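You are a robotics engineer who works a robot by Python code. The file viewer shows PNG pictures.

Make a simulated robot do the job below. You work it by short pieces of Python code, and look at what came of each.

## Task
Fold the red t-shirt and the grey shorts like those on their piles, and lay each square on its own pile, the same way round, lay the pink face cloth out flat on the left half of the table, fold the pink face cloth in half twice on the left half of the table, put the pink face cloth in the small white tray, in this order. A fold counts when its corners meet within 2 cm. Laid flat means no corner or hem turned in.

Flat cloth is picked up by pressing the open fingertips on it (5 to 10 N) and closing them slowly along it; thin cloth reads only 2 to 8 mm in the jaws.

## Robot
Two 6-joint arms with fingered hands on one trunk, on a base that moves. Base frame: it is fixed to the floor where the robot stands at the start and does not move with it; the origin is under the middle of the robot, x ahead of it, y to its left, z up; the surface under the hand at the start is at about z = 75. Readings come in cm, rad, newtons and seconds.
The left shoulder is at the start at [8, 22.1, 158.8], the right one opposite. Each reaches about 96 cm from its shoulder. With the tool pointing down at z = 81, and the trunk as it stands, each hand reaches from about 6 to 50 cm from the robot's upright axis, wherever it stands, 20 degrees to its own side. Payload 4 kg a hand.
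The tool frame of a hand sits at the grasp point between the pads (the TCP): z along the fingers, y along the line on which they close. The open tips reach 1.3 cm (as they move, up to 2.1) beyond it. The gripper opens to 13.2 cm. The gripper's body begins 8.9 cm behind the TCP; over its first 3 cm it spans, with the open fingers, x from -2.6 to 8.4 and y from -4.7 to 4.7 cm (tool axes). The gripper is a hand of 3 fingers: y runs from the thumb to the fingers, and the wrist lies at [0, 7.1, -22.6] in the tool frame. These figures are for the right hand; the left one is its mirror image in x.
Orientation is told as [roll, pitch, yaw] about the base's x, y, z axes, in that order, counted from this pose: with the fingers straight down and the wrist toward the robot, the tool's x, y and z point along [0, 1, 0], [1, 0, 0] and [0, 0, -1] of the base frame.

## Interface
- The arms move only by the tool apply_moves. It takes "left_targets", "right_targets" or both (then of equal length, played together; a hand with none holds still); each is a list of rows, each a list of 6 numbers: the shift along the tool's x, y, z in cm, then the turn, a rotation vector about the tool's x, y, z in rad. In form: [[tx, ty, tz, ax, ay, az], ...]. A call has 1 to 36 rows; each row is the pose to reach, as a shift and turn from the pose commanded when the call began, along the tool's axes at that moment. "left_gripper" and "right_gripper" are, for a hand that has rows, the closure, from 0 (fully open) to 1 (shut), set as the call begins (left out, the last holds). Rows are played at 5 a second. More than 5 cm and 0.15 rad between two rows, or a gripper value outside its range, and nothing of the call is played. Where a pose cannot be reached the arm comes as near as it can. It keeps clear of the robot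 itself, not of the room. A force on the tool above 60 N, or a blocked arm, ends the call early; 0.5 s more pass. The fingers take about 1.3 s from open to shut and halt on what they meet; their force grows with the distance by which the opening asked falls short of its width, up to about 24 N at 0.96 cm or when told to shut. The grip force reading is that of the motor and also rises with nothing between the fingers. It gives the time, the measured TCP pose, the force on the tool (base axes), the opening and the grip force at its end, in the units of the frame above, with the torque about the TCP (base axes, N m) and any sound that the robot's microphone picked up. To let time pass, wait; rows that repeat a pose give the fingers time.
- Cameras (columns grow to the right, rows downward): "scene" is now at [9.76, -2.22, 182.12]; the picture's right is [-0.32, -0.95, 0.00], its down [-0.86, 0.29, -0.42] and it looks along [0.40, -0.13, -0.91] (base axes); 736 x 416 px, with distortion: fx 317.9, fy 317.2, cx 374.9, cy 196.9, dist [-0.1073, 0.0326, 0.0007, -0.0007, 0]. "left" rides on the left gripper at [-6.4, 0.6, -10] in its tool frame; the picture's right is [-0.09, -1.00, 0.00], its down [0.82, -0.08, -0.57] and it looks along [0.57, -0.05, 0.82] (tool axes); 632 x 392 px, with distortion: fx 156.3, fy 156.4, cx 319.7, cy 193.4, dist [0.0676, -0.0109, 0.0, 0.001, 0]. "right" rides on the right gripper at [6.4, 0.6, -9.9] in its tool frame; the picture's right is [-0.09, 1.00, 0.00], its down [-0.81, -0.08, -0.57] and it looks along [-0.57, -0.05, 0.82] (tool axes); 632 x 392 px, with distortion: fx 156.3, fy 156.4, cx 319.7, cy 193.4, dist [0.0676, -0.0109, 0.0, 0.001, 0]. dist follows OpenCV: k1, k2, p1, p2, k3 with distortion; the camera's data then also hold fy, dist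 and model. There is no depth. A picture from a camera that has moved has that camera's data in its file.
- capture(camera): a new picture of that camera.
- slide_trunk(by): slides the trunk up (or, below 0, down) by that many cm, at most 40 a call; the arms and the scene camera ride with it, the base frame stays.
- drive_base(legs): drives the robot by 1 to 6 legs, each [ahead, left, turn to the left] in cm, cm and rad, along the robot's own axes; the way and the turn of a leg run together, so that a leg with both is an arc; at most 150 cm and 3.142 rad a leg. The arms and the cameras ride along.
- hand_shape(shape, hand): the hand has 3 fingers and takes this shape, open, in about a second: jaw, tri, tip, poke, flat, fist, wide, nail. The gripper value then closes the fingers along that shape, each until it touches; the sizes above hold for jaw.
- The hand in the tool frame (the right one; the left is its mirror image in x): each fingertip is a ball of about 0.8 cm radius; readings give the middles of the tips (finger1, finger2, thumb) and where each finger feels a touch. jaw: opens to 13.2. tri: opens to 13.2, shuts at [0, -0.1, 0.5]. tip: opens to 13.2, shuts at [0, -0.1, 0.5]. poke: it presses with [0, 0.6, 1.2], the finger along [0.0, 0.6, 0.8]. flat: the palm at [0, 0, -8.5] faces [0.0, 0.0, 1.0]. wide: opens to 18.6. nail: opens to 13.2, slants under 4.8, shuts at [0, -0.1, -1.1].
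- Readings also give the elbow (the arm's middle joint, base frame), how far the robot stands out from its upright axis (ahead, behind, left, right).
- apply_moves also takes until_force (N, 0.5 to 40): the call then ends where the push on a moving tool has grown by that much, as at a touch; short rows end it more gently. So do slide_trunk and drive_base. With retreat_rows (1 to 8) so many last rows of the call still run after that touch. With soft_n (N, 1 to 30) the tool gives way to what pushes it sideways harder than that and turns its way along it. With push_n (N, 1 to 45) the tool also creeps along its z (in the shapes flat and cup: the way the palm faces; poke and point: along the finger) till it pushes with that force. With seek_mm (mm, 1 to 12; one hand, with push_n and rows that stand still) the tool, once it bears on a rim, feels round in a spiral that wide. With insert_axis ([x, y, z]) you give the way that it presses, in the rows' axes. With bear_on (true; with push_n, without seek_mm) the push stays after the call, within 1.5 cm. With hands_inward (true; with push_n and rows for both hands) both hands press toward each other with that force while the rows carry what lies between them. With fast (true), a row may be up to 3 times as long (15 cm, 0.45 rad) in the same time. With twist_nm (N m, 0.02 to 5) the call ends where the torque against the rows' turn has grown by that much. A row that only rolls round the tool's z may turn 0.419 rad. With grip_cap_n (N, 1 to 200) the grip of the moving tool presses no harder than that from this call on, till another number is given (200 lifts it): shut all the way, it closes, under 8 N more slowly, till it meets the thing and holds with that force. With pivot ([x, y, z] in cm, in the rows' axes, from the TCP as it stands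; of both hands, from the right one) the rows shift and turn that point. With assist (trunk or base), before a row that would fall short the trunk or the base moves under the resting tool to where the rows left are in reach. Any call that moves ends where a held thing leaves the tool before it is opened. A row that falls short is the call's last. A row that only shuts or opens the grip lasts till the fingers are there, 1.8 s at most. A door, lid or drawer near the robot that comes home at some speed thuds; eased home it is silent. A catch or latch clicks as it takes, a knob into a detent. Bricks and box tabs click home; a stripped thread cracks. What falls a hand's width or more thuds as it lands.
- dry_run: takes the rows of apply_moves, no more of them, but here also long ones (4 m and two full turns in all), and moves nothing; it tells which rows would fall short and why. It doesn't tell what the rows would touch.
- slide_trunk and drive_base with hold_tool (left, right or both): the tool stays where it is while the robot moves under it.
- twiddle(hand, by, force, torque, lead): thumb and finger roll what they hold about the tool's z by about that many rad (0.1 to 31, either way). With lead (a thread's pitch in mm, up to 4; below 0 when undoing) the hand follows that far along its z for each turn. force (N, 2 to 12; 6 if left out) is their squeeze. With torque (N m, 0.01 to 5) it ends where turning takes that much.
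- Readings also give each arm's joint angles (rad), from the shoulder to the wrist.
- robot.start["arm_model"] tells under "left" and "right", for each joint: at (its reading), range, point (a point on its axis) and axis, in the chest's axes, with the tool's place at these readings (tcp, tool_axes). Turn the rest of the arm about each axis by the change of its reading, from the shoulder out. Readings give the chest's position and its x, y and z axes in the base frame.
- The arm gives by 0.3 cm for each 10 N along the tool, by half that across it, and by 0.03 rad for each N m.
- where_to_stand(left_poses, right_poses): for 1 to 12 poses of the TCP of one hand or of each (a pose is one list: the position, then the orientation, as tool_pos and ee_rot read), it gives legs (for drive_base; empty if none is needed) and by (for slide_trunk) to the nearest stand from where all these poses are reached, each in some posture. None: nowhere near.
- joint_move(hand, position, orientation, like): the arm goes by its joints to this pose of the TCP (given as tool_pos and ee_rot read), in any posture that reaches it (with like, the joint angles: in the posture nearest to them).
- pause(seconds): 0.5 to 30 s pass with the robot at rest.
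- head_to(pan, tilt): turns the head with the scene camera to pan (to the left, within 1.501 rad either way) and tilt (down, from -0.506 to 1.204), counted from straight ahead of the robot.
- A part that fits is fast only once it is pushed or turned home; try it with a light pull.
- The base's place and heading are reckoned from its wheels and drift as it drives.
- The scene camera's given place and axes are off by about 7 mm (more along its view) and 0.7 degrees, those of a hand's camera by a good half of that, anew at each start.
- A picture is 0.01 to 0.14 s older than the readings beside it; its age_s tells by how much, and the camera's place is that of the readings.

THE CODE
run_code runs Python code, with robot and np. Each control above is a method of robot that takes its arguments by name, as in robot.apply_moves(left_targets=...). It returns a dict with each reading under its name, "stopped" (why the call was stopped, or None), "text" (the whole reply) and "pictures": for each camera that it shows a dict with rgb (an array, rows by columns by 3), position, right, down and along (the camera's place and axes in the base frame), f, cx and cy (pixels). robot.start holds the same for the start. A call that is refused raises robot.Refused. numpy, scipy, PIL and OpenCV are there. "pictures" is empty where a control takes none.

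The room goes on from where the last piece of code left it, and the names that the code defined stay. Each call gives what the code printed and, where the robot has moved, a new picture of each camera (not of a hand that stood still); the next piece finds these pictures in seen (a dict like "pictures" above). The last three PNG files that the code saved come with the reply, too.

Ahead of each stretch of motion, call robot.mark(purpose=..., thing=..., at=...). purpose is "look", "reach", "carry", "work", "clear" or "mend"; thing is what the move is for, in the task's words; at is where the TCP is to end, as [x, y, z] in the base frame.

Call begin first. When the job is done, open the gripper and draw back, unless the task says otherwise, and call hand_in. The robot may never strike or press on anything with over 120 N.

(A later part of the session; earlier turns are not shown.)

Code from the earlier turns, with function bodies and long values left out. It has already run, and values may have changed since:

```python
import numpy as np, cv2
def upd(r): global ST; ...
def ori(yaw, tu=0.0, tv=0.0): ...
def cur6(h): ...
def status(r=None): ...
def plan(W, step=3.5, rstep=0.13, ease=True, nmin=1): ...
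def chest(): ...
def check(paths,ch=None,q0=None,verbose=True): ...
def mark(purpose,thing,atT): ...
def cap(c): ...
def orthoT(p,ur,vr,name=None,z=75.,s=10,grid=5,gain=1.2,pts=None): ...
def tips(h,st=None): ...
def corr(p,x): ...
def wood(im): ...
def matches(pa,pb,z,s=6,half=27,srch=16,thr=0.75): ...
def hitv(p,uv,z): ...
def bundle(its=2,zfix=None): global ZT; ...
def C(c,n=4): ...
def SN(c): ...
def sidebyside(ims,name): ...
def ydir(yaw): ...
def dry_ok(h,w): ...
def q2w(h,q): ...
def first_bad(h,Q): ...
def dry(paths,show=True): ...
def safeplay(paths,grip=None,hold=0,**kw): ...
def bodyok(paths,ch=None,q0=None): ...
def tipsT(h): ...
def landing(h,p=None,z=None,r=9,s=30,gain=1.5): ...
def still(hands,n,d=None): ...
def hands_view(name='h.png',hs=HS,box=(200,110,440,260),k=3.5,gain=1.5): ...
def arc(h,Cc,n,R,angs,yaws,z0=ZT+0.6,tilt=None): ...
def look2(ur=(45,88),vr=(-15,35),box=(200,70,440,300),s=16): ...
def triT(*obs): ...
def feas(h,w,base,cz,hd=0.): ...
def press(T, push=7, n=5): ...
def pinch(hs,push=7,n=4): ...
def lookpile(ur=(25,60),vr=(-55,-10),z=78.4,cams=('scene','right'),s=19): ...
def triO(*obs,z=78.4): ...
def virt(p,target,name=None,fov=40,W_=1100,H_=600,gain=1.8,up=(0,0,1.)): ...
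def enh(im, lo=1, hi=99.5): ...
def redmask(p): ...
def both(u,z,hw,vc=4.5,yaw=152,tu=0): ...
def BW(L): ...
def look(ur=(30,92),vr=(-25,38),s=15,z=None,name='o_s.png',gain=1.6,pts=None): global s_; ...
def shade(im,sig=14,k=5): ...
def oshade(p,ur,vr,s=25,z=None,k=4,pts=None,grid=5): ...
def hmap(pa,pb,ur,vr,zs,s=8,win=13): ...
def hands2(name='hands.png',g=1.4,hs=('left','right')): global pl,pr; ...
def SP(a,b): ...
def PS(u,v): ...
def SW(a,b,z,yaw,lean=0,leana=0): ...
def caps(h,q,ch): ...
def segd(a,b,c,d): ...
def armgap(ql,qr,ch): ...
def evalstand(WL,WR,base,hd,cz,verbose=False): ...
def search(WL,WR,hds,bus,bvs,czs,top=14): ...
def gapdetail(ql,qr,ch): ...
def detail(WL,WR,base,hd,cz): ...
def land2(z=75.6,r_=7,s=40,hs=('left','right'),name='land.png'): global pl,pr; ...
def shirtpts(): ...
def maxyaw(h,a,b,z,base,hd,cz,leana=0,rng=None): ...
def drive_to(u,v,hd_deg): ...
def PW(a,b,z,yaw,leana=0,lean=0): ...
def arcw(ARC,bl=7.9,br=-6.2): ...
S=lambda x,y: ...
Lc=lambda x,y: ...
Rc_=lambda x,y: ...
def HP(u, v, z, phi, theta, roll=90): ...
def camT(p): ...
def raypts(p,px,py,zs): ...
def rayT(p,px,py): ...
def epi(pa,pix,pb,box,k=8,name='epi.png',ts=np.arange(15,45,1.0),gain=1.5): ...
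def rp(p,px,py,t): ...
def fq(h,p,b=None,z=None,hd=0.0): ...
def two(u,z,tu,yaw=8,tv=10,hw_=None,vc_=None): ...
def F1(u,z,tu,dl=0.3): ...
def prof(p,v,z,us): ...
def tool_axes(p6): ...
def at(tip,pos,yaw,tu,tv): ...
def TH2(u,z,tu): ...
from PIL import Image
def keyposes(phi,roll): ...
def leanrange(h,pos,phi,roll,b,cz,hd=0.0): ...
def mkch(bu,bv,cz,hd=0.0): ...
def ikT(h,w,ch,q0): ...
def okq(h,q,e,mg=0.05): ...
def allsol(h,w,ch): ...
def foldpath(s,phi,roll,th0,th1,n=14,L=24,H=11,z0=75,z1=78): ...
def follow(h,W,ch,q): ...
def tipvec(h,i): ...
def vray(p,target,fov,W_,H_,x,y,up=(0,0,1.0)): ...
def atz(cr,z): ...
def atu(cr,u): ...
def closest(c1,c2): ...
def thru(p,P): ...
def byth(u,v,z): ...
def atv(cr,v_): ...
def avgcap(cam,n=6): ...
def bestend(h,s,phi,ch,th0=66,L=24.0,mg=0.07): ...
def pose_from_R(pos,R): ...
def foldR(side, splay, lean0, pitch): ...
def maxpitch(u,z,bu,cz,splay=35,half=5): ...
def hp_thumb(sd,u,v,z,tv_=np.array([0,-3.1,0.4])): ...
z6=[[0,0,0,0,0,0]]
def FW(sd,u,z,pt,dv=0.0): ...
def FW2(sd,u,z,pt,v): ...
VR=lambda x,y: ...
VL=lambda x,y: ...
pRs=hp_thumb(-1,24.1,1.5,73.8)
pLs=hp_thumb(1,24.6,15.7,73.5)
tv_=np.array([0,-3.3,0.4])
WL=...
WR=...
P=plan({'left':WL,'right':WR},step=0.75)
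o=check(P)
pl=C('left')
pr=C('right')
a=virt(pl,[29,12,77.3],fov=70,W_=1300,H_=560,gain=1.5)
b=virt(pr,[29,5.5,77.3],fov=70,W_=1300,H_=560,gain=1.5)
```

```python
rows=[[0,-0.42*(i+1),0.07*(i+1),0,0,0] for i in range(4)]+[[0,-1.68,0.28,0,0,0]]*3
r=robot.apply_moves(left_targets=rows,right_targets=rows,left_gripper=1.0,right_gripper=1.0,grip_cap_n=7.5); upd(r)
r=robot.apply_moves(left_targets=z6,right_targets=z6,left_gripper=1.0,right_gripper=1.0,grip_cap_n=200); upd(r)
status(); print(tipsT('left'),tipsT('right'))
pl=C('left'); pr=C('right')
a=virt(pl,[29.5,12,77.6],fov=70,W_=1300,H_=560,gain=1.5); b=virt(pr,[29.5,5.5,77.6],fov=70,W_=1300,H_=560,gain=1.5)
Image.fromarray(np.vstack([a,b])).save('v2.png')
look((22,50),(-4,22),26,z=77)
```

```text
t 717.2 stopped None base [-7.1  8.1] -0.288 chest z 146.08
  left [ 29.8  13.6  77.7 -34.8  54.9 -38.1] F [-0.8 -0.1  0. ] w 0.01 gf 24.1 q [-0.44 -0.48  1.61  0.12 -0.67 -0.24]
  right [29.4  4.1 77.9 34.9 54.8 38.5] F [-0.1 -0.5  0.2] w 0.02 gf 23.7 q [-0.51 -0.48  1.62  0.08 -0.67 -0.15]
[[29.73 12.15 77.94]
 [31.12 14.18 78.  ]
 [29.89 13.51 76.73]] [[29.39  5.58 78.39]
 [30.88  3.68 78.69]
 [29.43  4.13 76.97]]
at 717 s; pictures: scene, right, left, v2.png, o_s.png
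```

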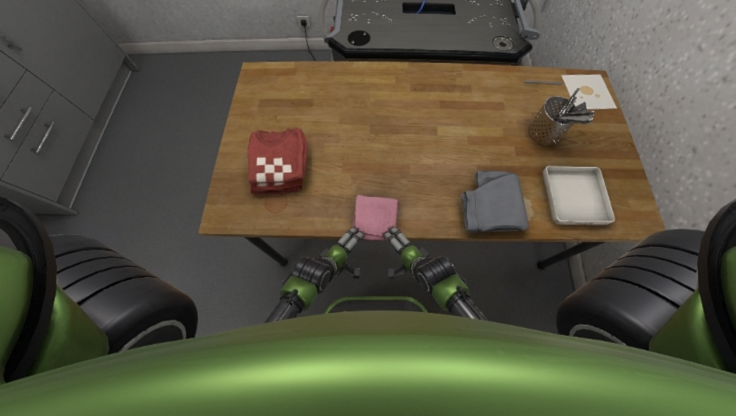

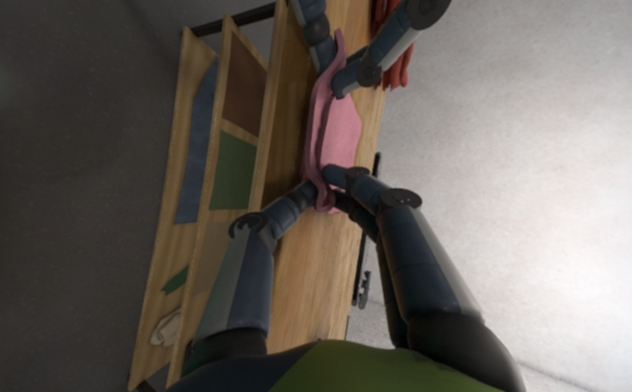

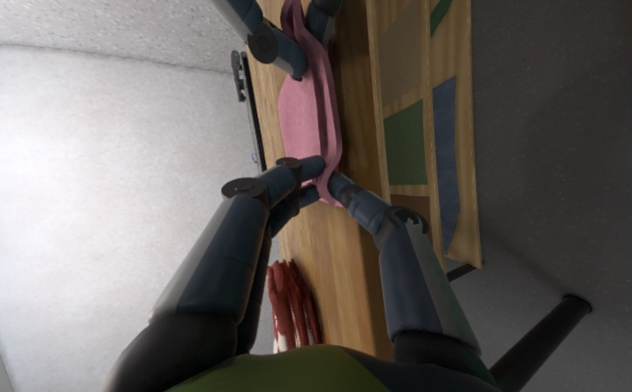

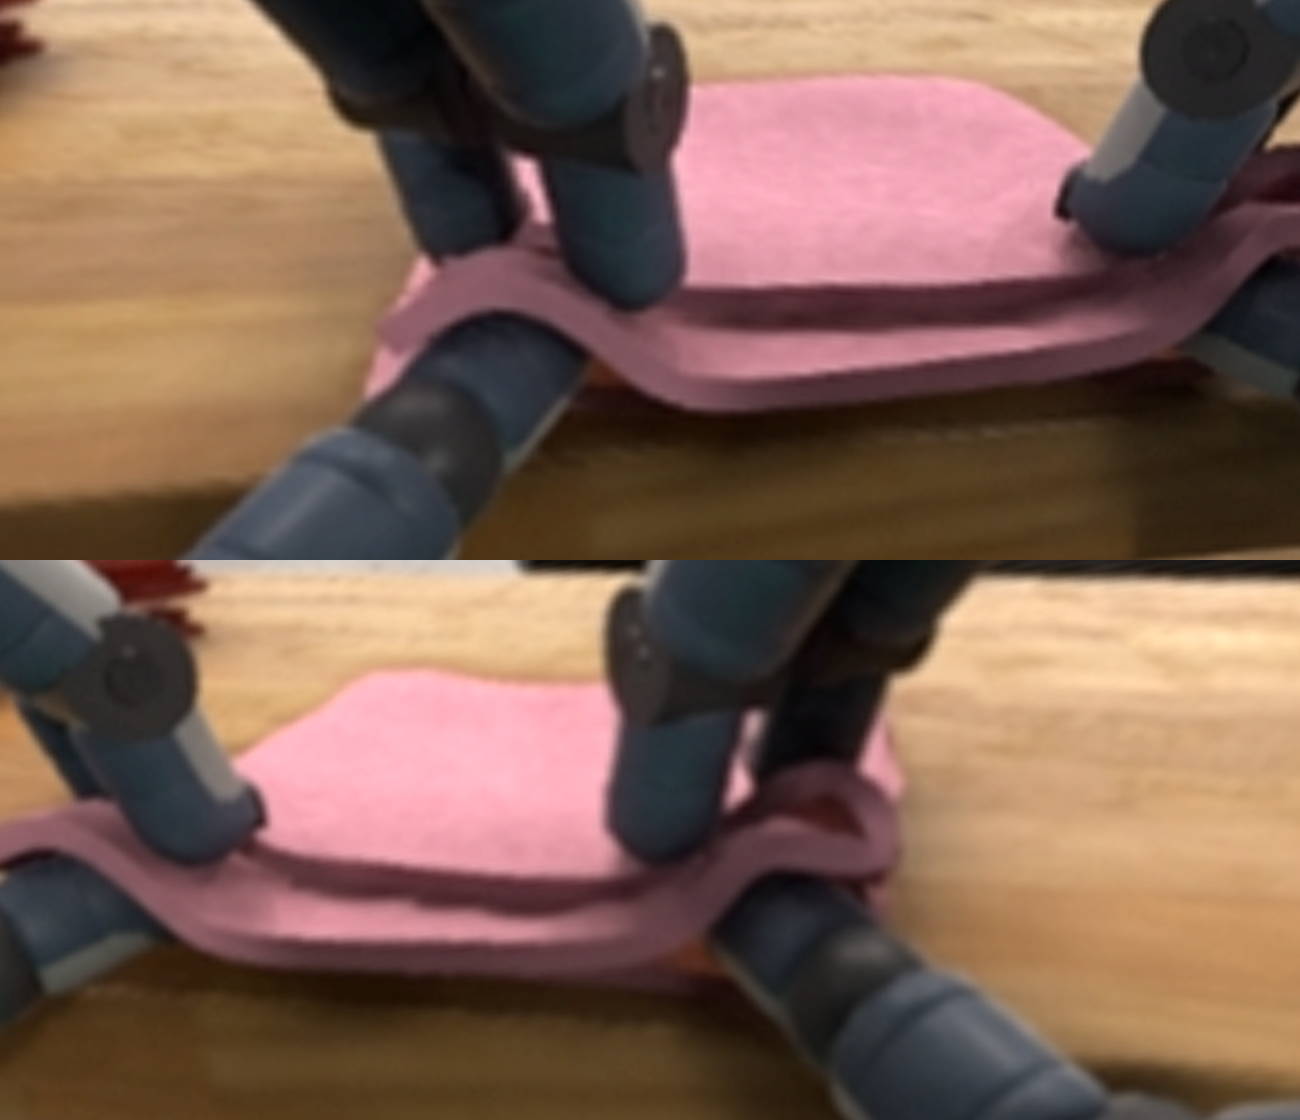

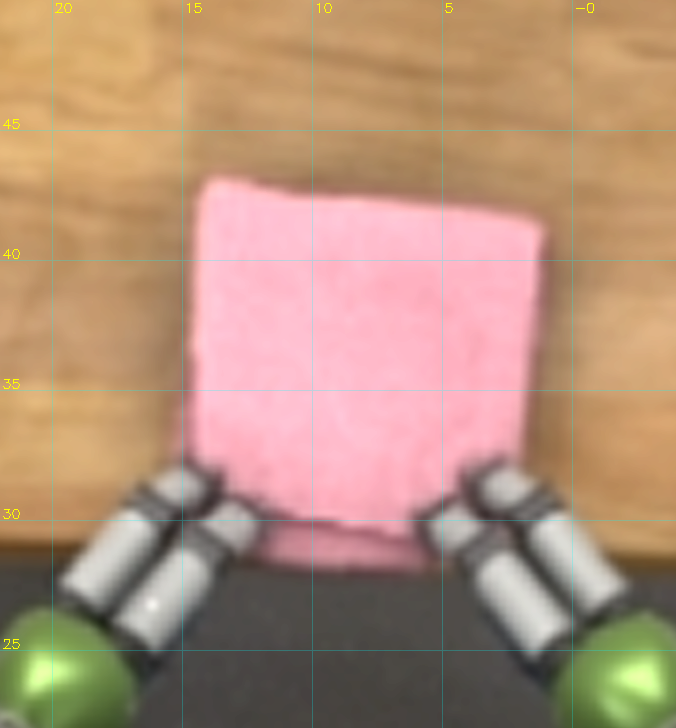

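```python
ps0=avgcap('scene',4)
cL=cur6('left'); cR=cur6('right')
mark('mend','pink face cloth, re-lay the flap',[36.5,4.1,84.2])
WL=[FW2(1,31.6,80.5,9,13.65),FW2(1,36.3,84.2,24,13.7)]
WR=[FW2(-1,31.2,80.8,9,4.2),FW2(-1,36.1,84.4,24,4.25)]
P=plan({'left':WL,'right':WR},step=1.2,rstep=0.08)
o=check(P); print(min(gapdetail(a,b,chest())[0][0] for a,b in zip(o['left'][0],o['right'][0])))
safeplay(P)
status()
ps=avgcap('scene',4); pl=C('left'); pr=C('right')
a=orthoT(ps0,(26,48),(-2,19),z=77,s=32,grid=1,gain=1.4); b=orthoT(ps,(26,48),(-2,19),z=77,s=32,grid=1,gain=1.4)
sidebyside([a,b],'o_s.png')
a=orthoT(pl,(26,48),(-2,19),z=76,s=32,grid=1,gain=1.4); b=orthoT(pr,(26,48),(-2,19),z=76,s=32,grid=1,gain=1.4)
sidebyside([a,b],'ends.png')
```

```text
chk left n 10 err 0.01 margin [1.44 0.67 0.75 2.6  0.48 2.66] maxdq [0.03 0.04 0.05 0.03 0.11 0.04] |q5|min 0.67 elbow zmin 109 qend [-0.23 -0.25  1.8   0.26 -1.52 -0.34]
 chk right n 10 err 0.01 margin [1.38 0.67 0.74 2.6  0.49 2.71] maxdq [0.03 0.04 0.05 0.03 0.11 0.04] |q5|min 0.67 elbow zmin 109 qend [-0.27 -0.25  1.81  0.26 -1.52 -0.29]
3.9
t 720.4 stopped None base [-7.1  8.1] -0.288 chest z 146.14
  left [ 36.2  13.7  84.1 -27.1  34.2 -34.5] F [-0.3 -1.   0.2] w 0.01 gf 23.9 q [-0.22 -0.26  1.8   0.26 -1.5  -0.35]
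  right [36.   4.3 84.4 26.8 34.7 34.2] F [ 0.  -0.5 -0.7] w 0.02 gf 24.3 q [-0.28 -0.26  1.81  0.26 -1.49 -0.29]
at 721 s; pictures: scene, right, left, o_s.png, ends.png
```

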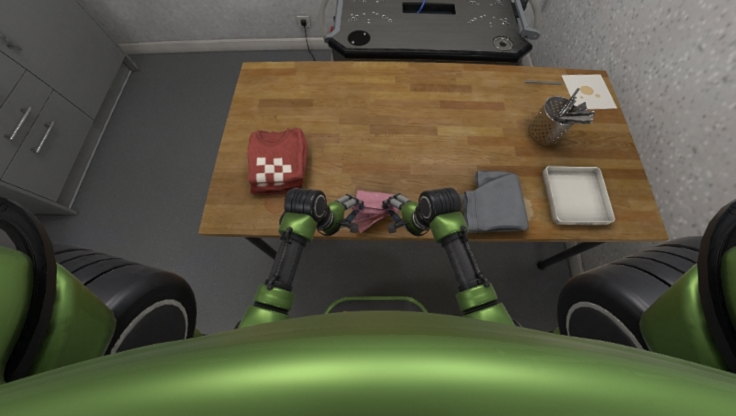

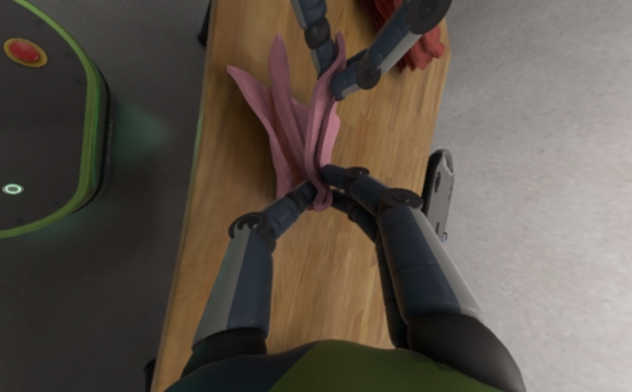

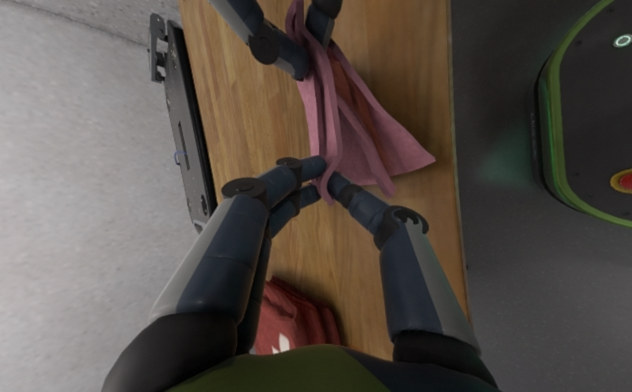

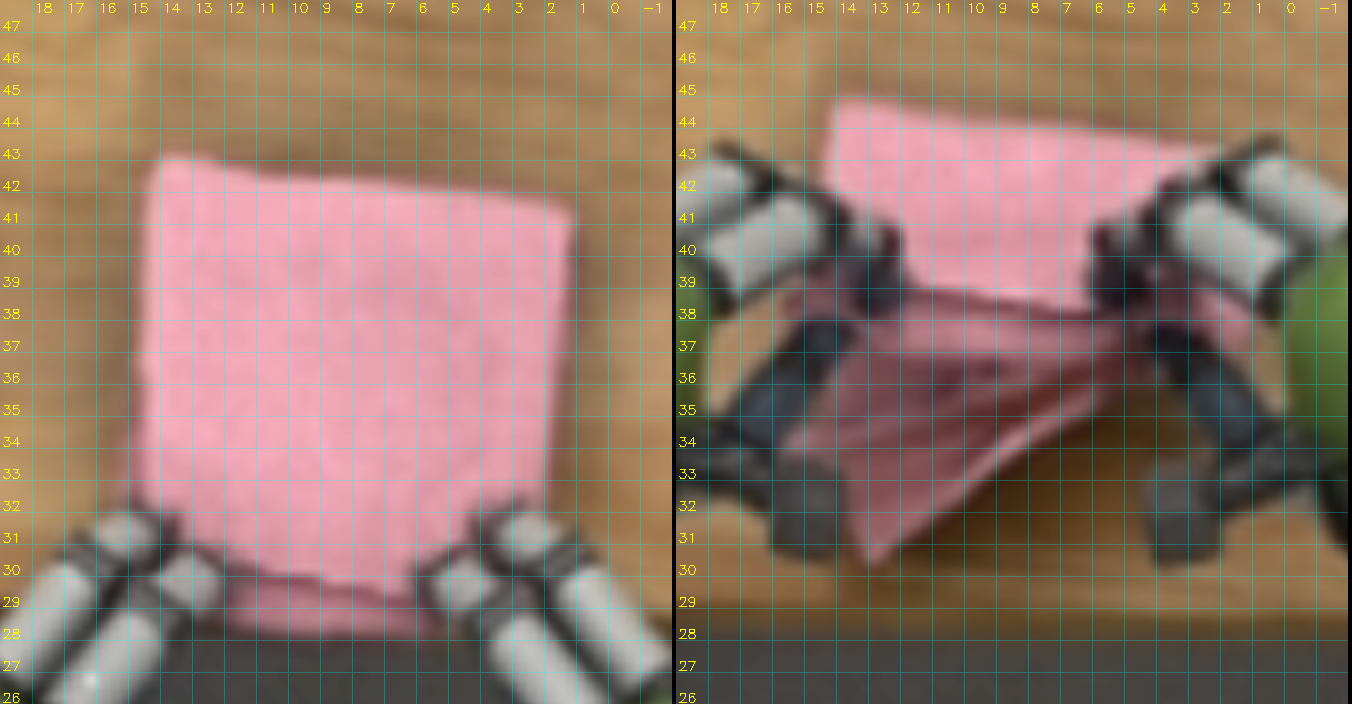

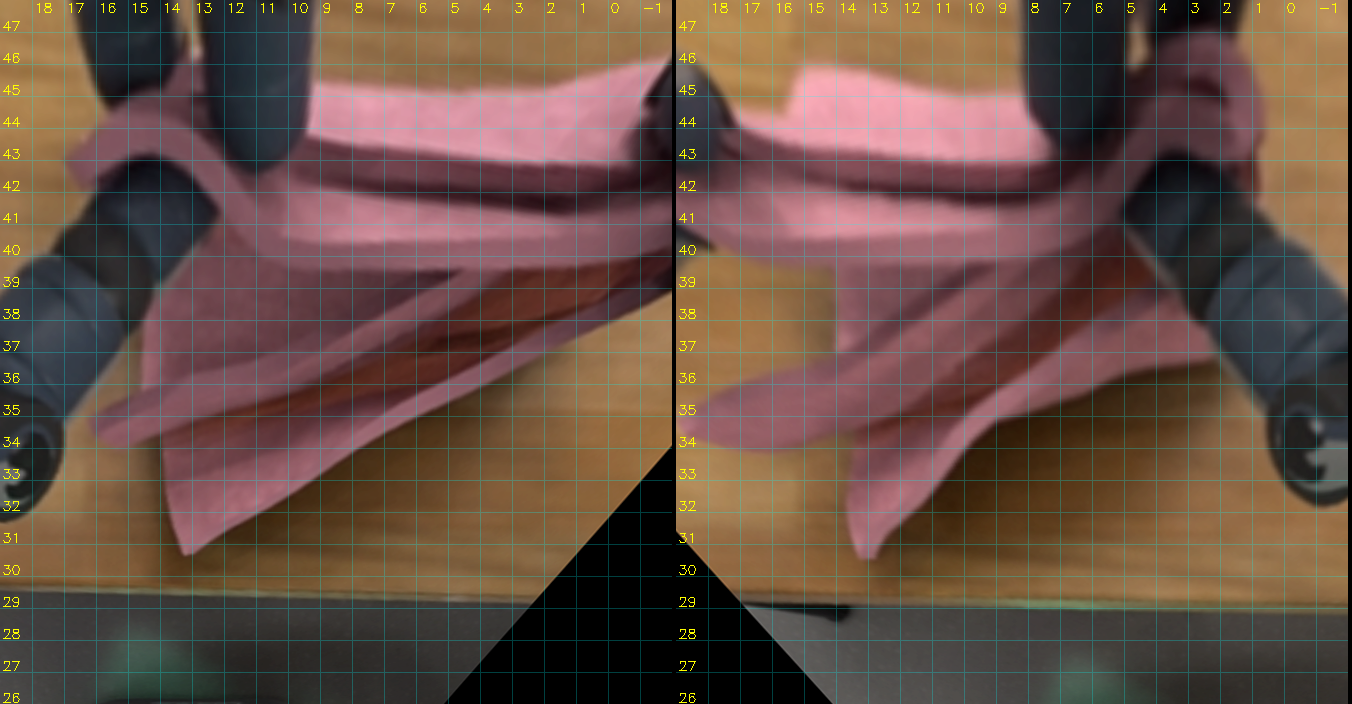

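```python
pl=avgcap('left',4); pr=avgcap('right',4)
a=virt(pl,[35,7,81],fov=75,W_=1300,H_=700,gain=1.7); b=virt(pr,[35,8,81],fov=75,W_=1300,H_=700,gain=1.7)
Image.fromarray(np.vstack([a,b])).save('v2.png')
print(camT(pl),camT(pr))
```

```text
[28.18 13.94 92.68] [27.12  4.28 92.82]
at 721 s; pictures: v2.png
```

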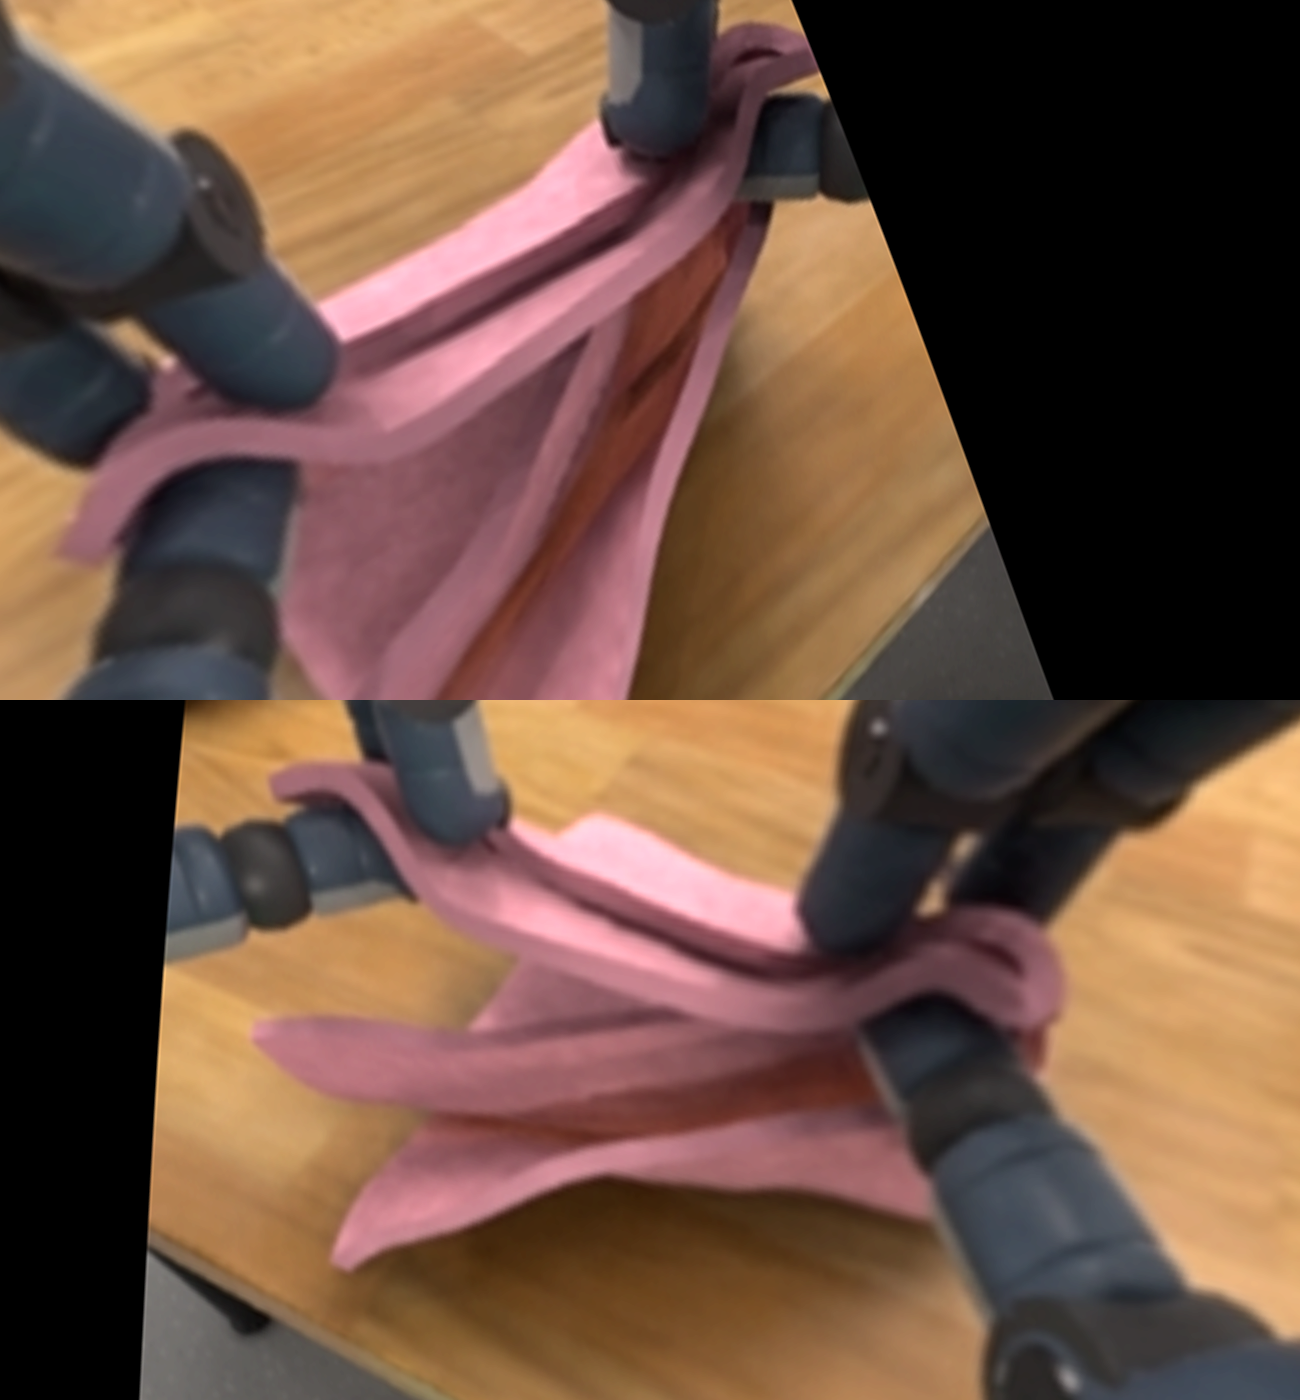

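```python
mark('mend','pink face cloth, set the lower half back down',[29.4,4.1,78.2])
WL=[FW2(1,34.0,82.0,15,13.7),FW2(1,32.6,80.6,9,13.7)]
WR=[FW2(-1,32.8,82.0,15,4.2),FW2(-1,30.7,80.0,7,4.2)]
P=plan({'left':WL,'right':WR},step=1.0,rstep=0.08)
o=check(P); print(min(gapdetail(a,b,chest())[0][0] for a,b in zip(o['left'][0],o['right'][0])))
safeplay(P)
status()
ps=avgcap('scene',3); pl=C('left'); pr=C('right')
orthoT(ps,(26,48),(-2,19),z=77,s=32,grid=1,gain=1.4,name='o_s.png')
a=virt(pl,[31.5,10.5,78],fov=75,W_=1300,H_=640,gain=1.7); b=virt(pr,[31.5,7.5,78],fov=75,W_=1300,H_=640,gain=1.7)
Image.fromarray(np.vstack([a,b])).save('v2.png')
```

```text
chk left n 9 err 0.00 margin [1.55 0.73 0.76 2.6  0.52 2.65] maxdq [0.01 0.03 0.01 0.01 0.07 0.  ] |q5|min 1.03 elbow zmin 109 qend [-0.32 -0.42  1.75  0.21 -1.03 -0.35]
 chk right n 9 err 0.01 margin [1.44 0.69 0.75 2.61 0.53 2.71] maxdq [0.03 0.03 0.02 0.02 0.09 0.02] |q5|min 0.93 elbow zmin 109 qend [-0.43 -0.46  1.74  0.16 -0.93 -0.24]
3.9
t 722.7 stopped None base [-7.1  8.1] -0.288 chest z 146.16
  left [ 32.3  13.6  80.6 -31.8  47.4 -36.7] F [-0.7 -0.5 -0.2] w 0.01 gf 24.1 q [-0.32 -0.43  1.74  0.21 -1.01 -0.35]
  right [30.7  4.1 79.9 32.4 48.8 36.8] F [0.5 1.  0.9] w 0.02 gf 24.0 q [-0.43 -0.46  1.73  0.16 -0.92 -0.24]
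at 723 s; pictures: scene, right, left, o_s.png, v2.png
```

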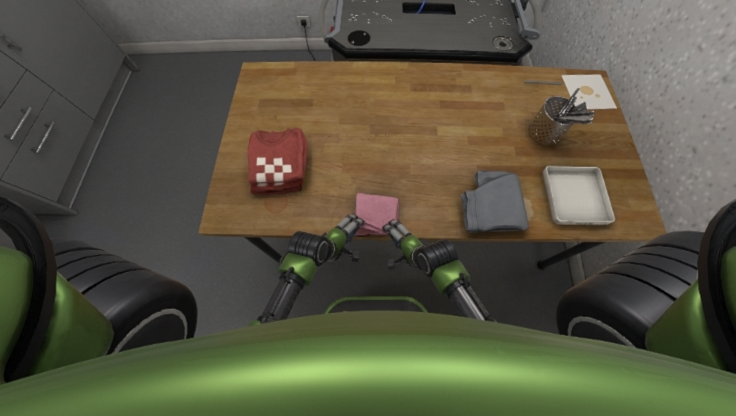

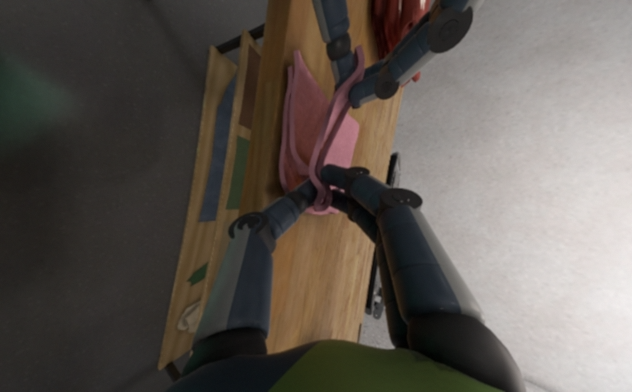

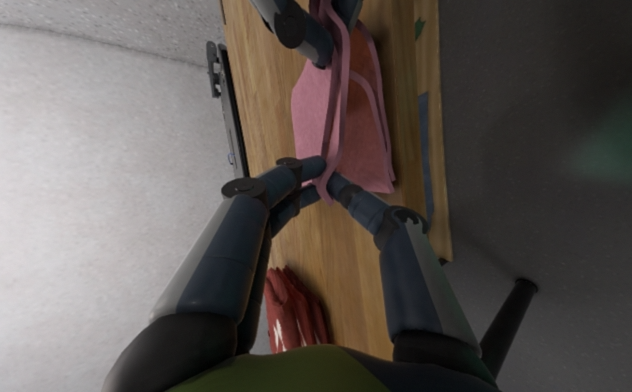

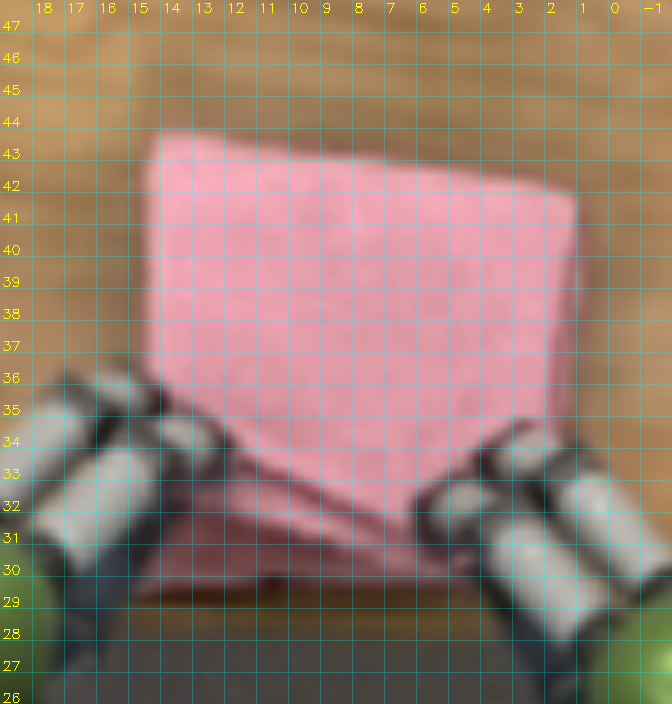

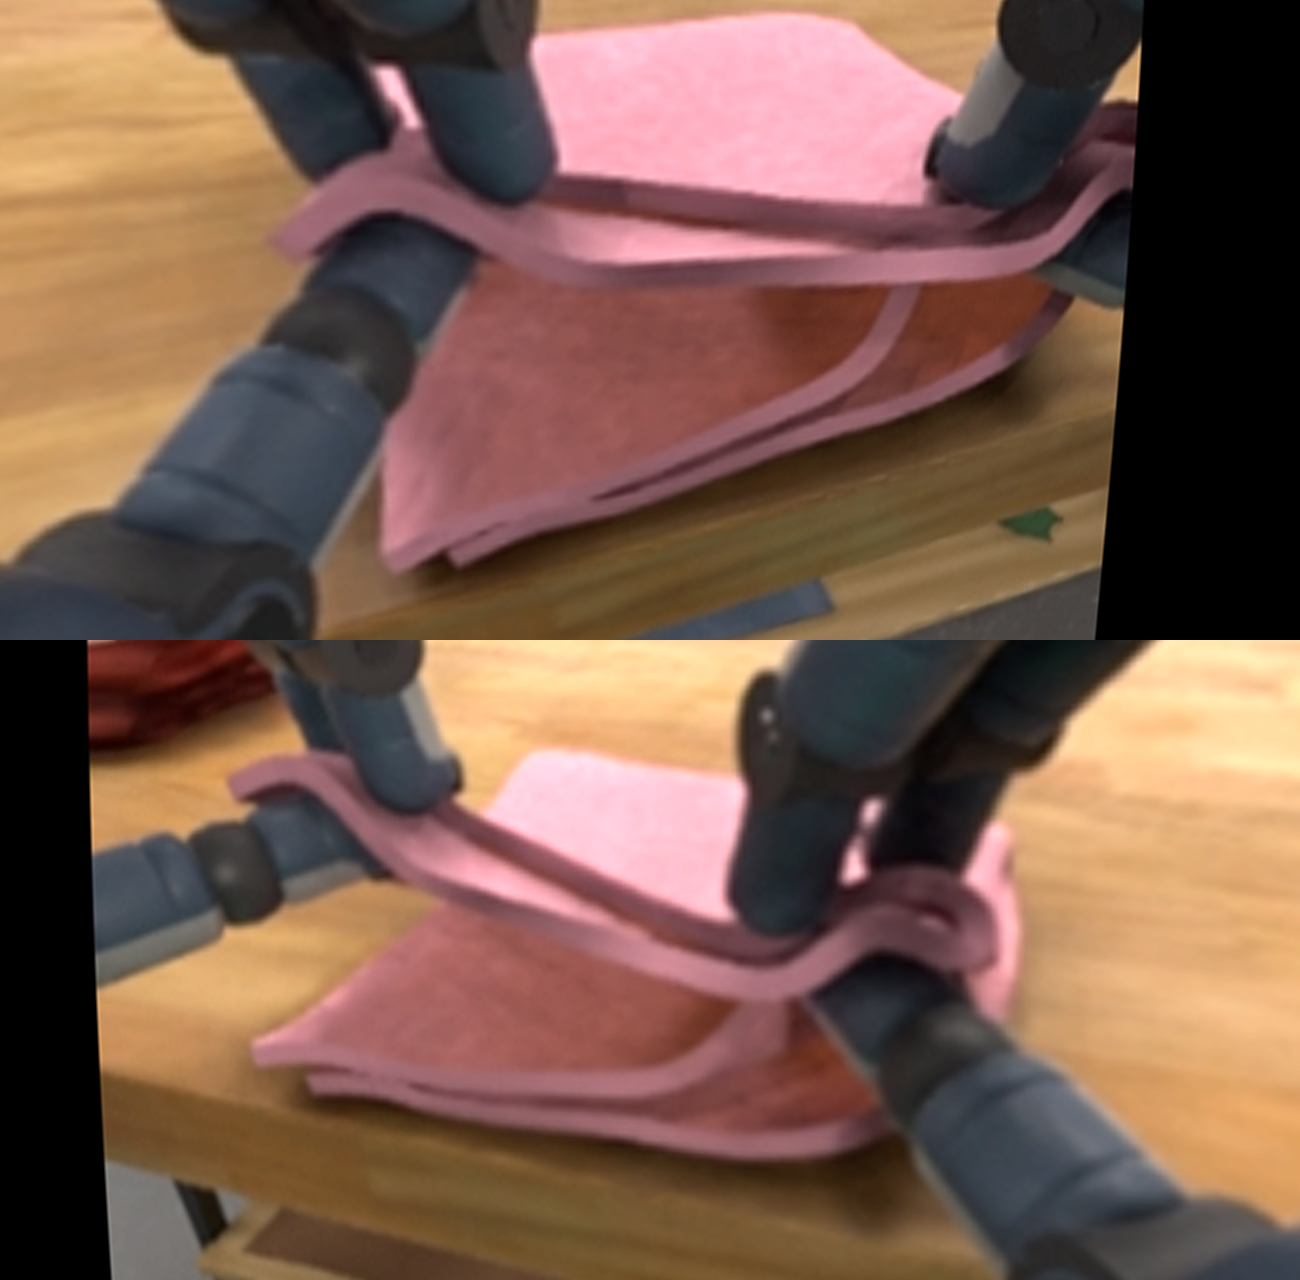

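```python
mark('mend','pink face cloth, free the lower half',[30.5,4.1,81])
rows=[[0,0.45,-0.1,0,0,0],[0,0.9,-0.2,0,0,0],[0,1.0,-0.25,0,0,0],[0,1.0,-0.25,0,0,0]]
r=robot.apply_moves(right_targets=rows,right_gripper=0.86); upd(r)
status(); print(tipsT('right'))
pl=C('left'); pr=C('right')
a=virt(pl,[31.5,8.5,78],fov=75,W_=1300,H_=640,gain=1.7); b=virt(pr,[31.5,7.5,78],fov=75,W_=1300,H_=640,gain=1.7)
Image.fromarray(np.vstack([a,b])).save('v2.png')
```

```text
t 723.9 stopped None base [-7.1  8.1] -0.288 chest z 146.16
  left [ 32.3  13.6  80.6 -31.8  47.4 -36.7] F [-0.7 -0.6  0.3] w 0.01 gf 24.2 q [-0.32 -0.43  1.74  0.21 -1.01 -0.35]
  right [31.   4.3 81.2 32.4 48.9 36.8] F [-0.2  1.2 -0.5] w 1.98 gf 0.1 q [-0.43 -0.46  1.77  0.16 -0.96 -0.23]
[[31.33  5.9  82.45]
 [32.79  3.94 82.32]
 [30.52  4.14 79.25]]
at 724 s; pictures: scene, right, v2.png
```

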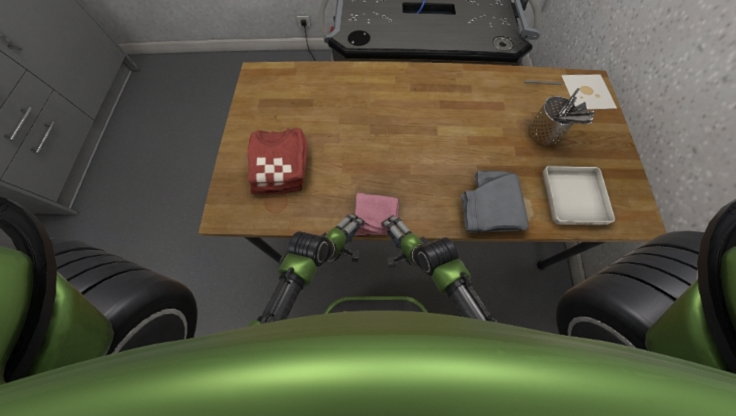

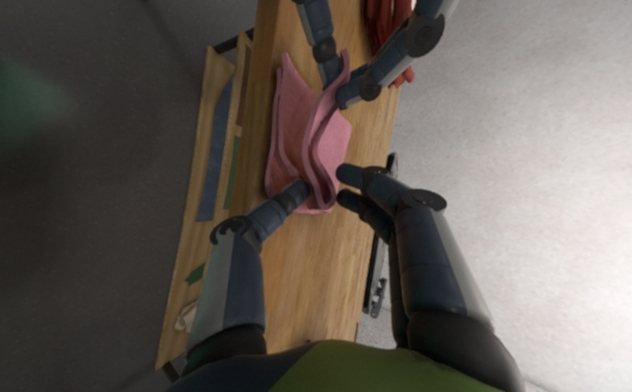

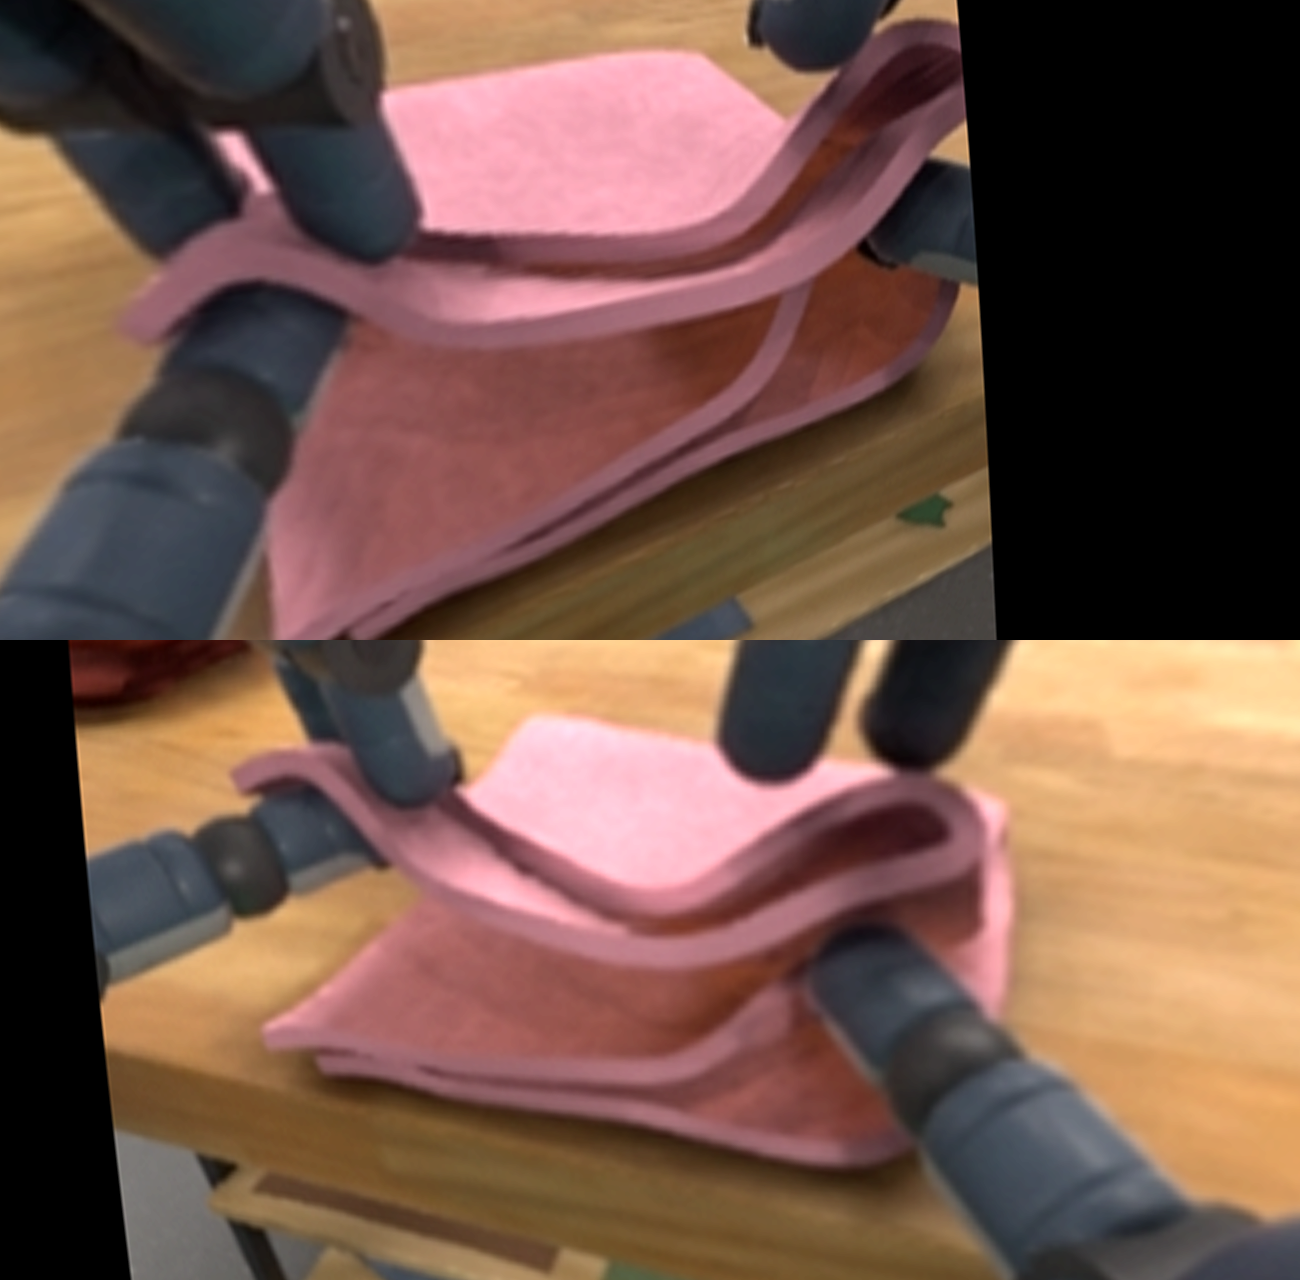

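```python
c=cur6('right')
P=plan({'right':[[c[0]-0.75,c[1]-0.1,c[2]+0.1,*c[3:]]]},step=0.25)
safeplay(P,hold=1)
print(tipsT('right'))
pl=C('left'); pr=C('right')
a=virt(pl,[31.5,8.5,78],fov=75,W_=1300,H_=640,gain=1.7); b=virt(pr,[31.5,7.5,78],fov=75,W_=1300,H_=640,gain=1.7)
Image.fromarray(np.vstack([a,b])).save('v2.png')
```

```text
[[30.6   5.81 82.64]
 [32.05  3.85 82.51]
 [29.73  4.06 79.63]]
at 726 s; pictures: scene, right, v2.png
```

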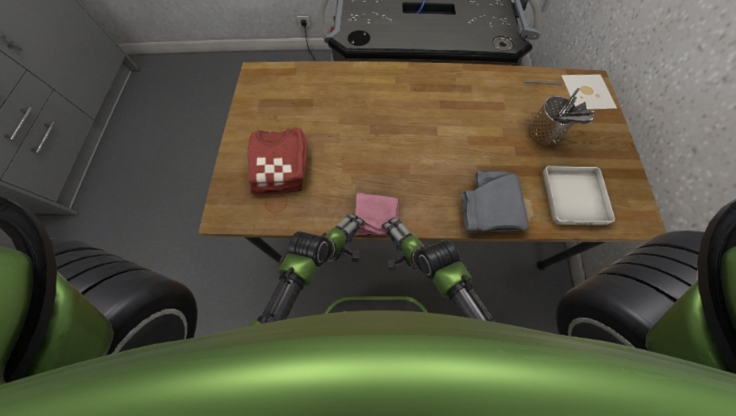

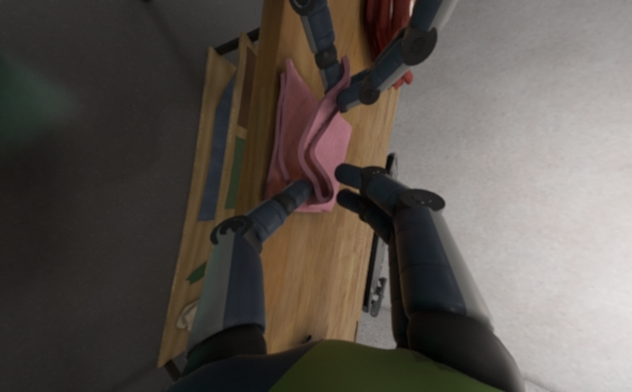

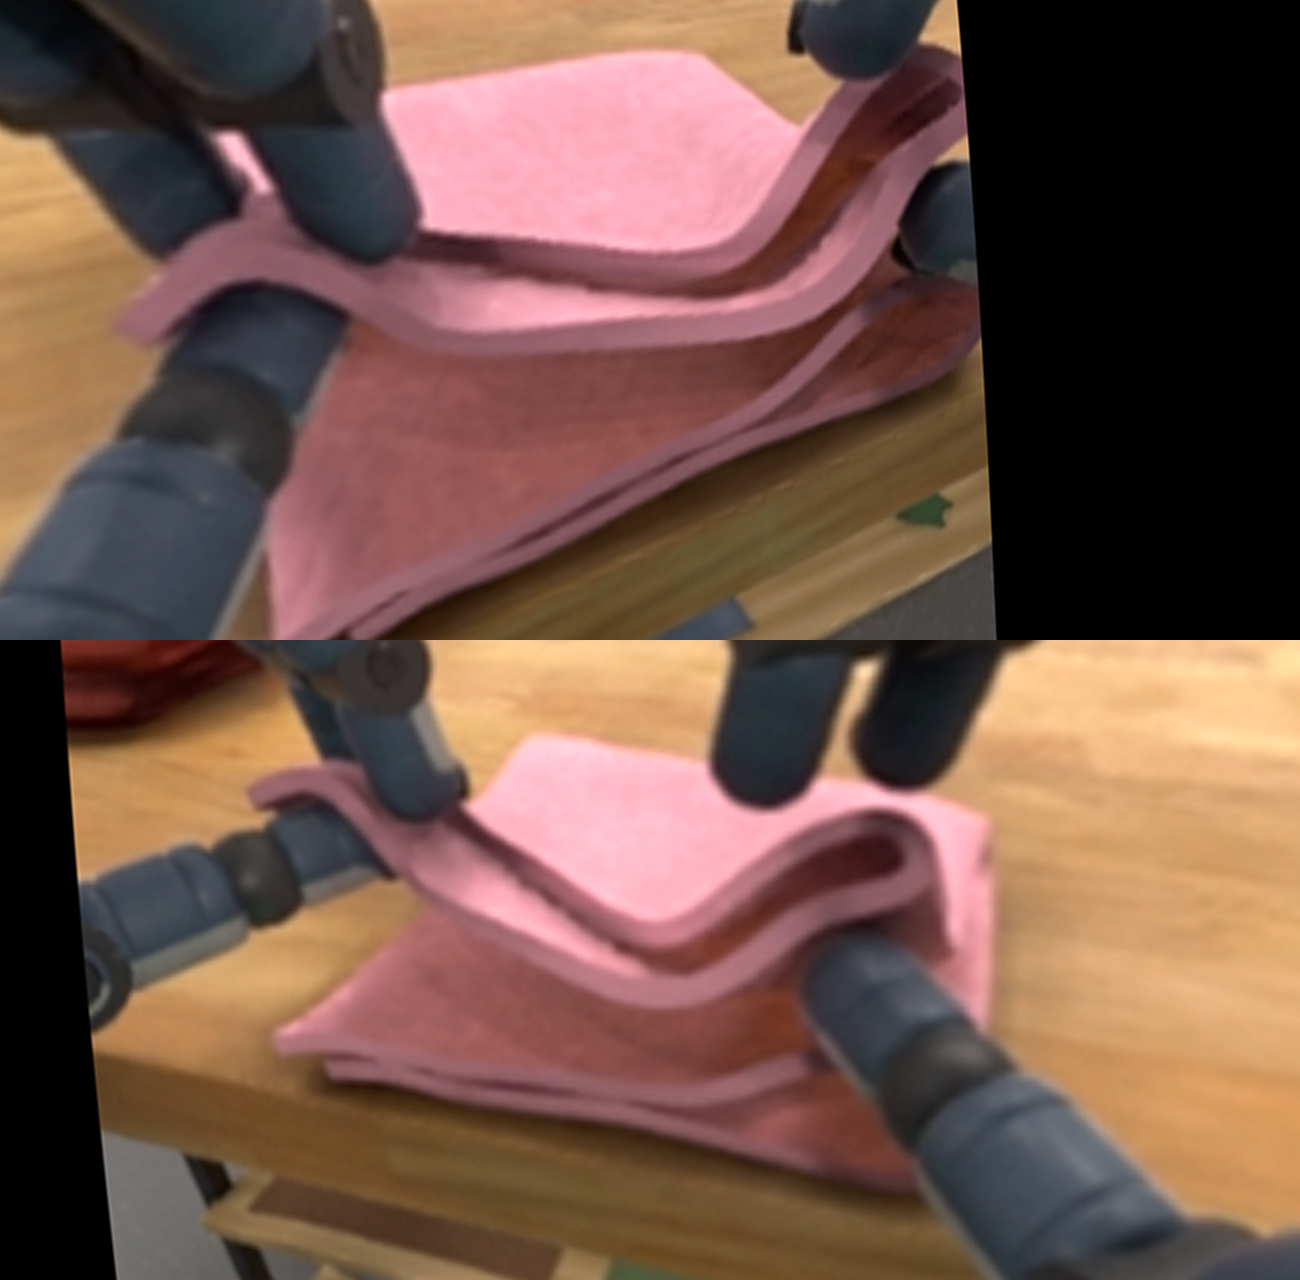

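```python
c=cur6('right')
P=plan({'right':[[c[0]+0.5,c[1]+0.15,c[2]-0.35,*c[3:]],[c[0]+1.15,c[1]+0.25,c[2]-0.4,*c[3:]]]},step=0.5)
safeplay(P)
print(tipsT('right'))
pr=C('right'); b0=virt(pr,[31.5,6,79],fov=60,W_=1300,H_=520,gain=1.7)
rows=[[0,-0.3*(i+1),0.08*(i+1),0,0,0] for i in range(2)]+[[0,-0.6,0.16,0,0,0]]*3
r=robot.apply_moves(right_targets=rows,right_gripper=1.0,grip_cap_n=7.5); upd(r)
r=robot.apply_moves(right_targets=z6,right_gripper=1.0,grip_cap_n=200); upd(r)
status(); print(tipsT('right'))
pl=C('left'); pr=C('right')
a=virt(pl,[31.5,10,78],fov=75,W_=1300,H_=640,gain=1.7); b=virt(pr,[31.5,7.5,78],fov=75,W_=1300,H_=640,gain=1.7)
Image.fromarray(np.vstack([b0,a,b])).save('v2.png')
```

```text
[[31.76  6.04 81.97]
 [33.21  4.09 81.84]
 [30.89  4.29 78.96]]
t 729.4 stopped None base [-7.1  8.1] -0.288 chest z 146.16
  left [ 32.3  13.6  80.6 -31.8  47.4 -36.7] F [0.  0.  0.8] w 0.01 gf 24.0 q [-0.32 -0.43  1.74  0.21 -1.01 -0.35]
  right [31.3  4.2 80.3 32.4 48.9 36.8] F [-0.2  0.  -0.5] w 0.0 gf 24.2 q [-0.42 -0.44  1.73  0.16 -0.94 -0.24]
[[31.34  5.57 80.53]
 [32.64  3.71 80.39]
 [31.46  4.43 79.51]]
at 729 s; pictures: scene, right, v2.png
```

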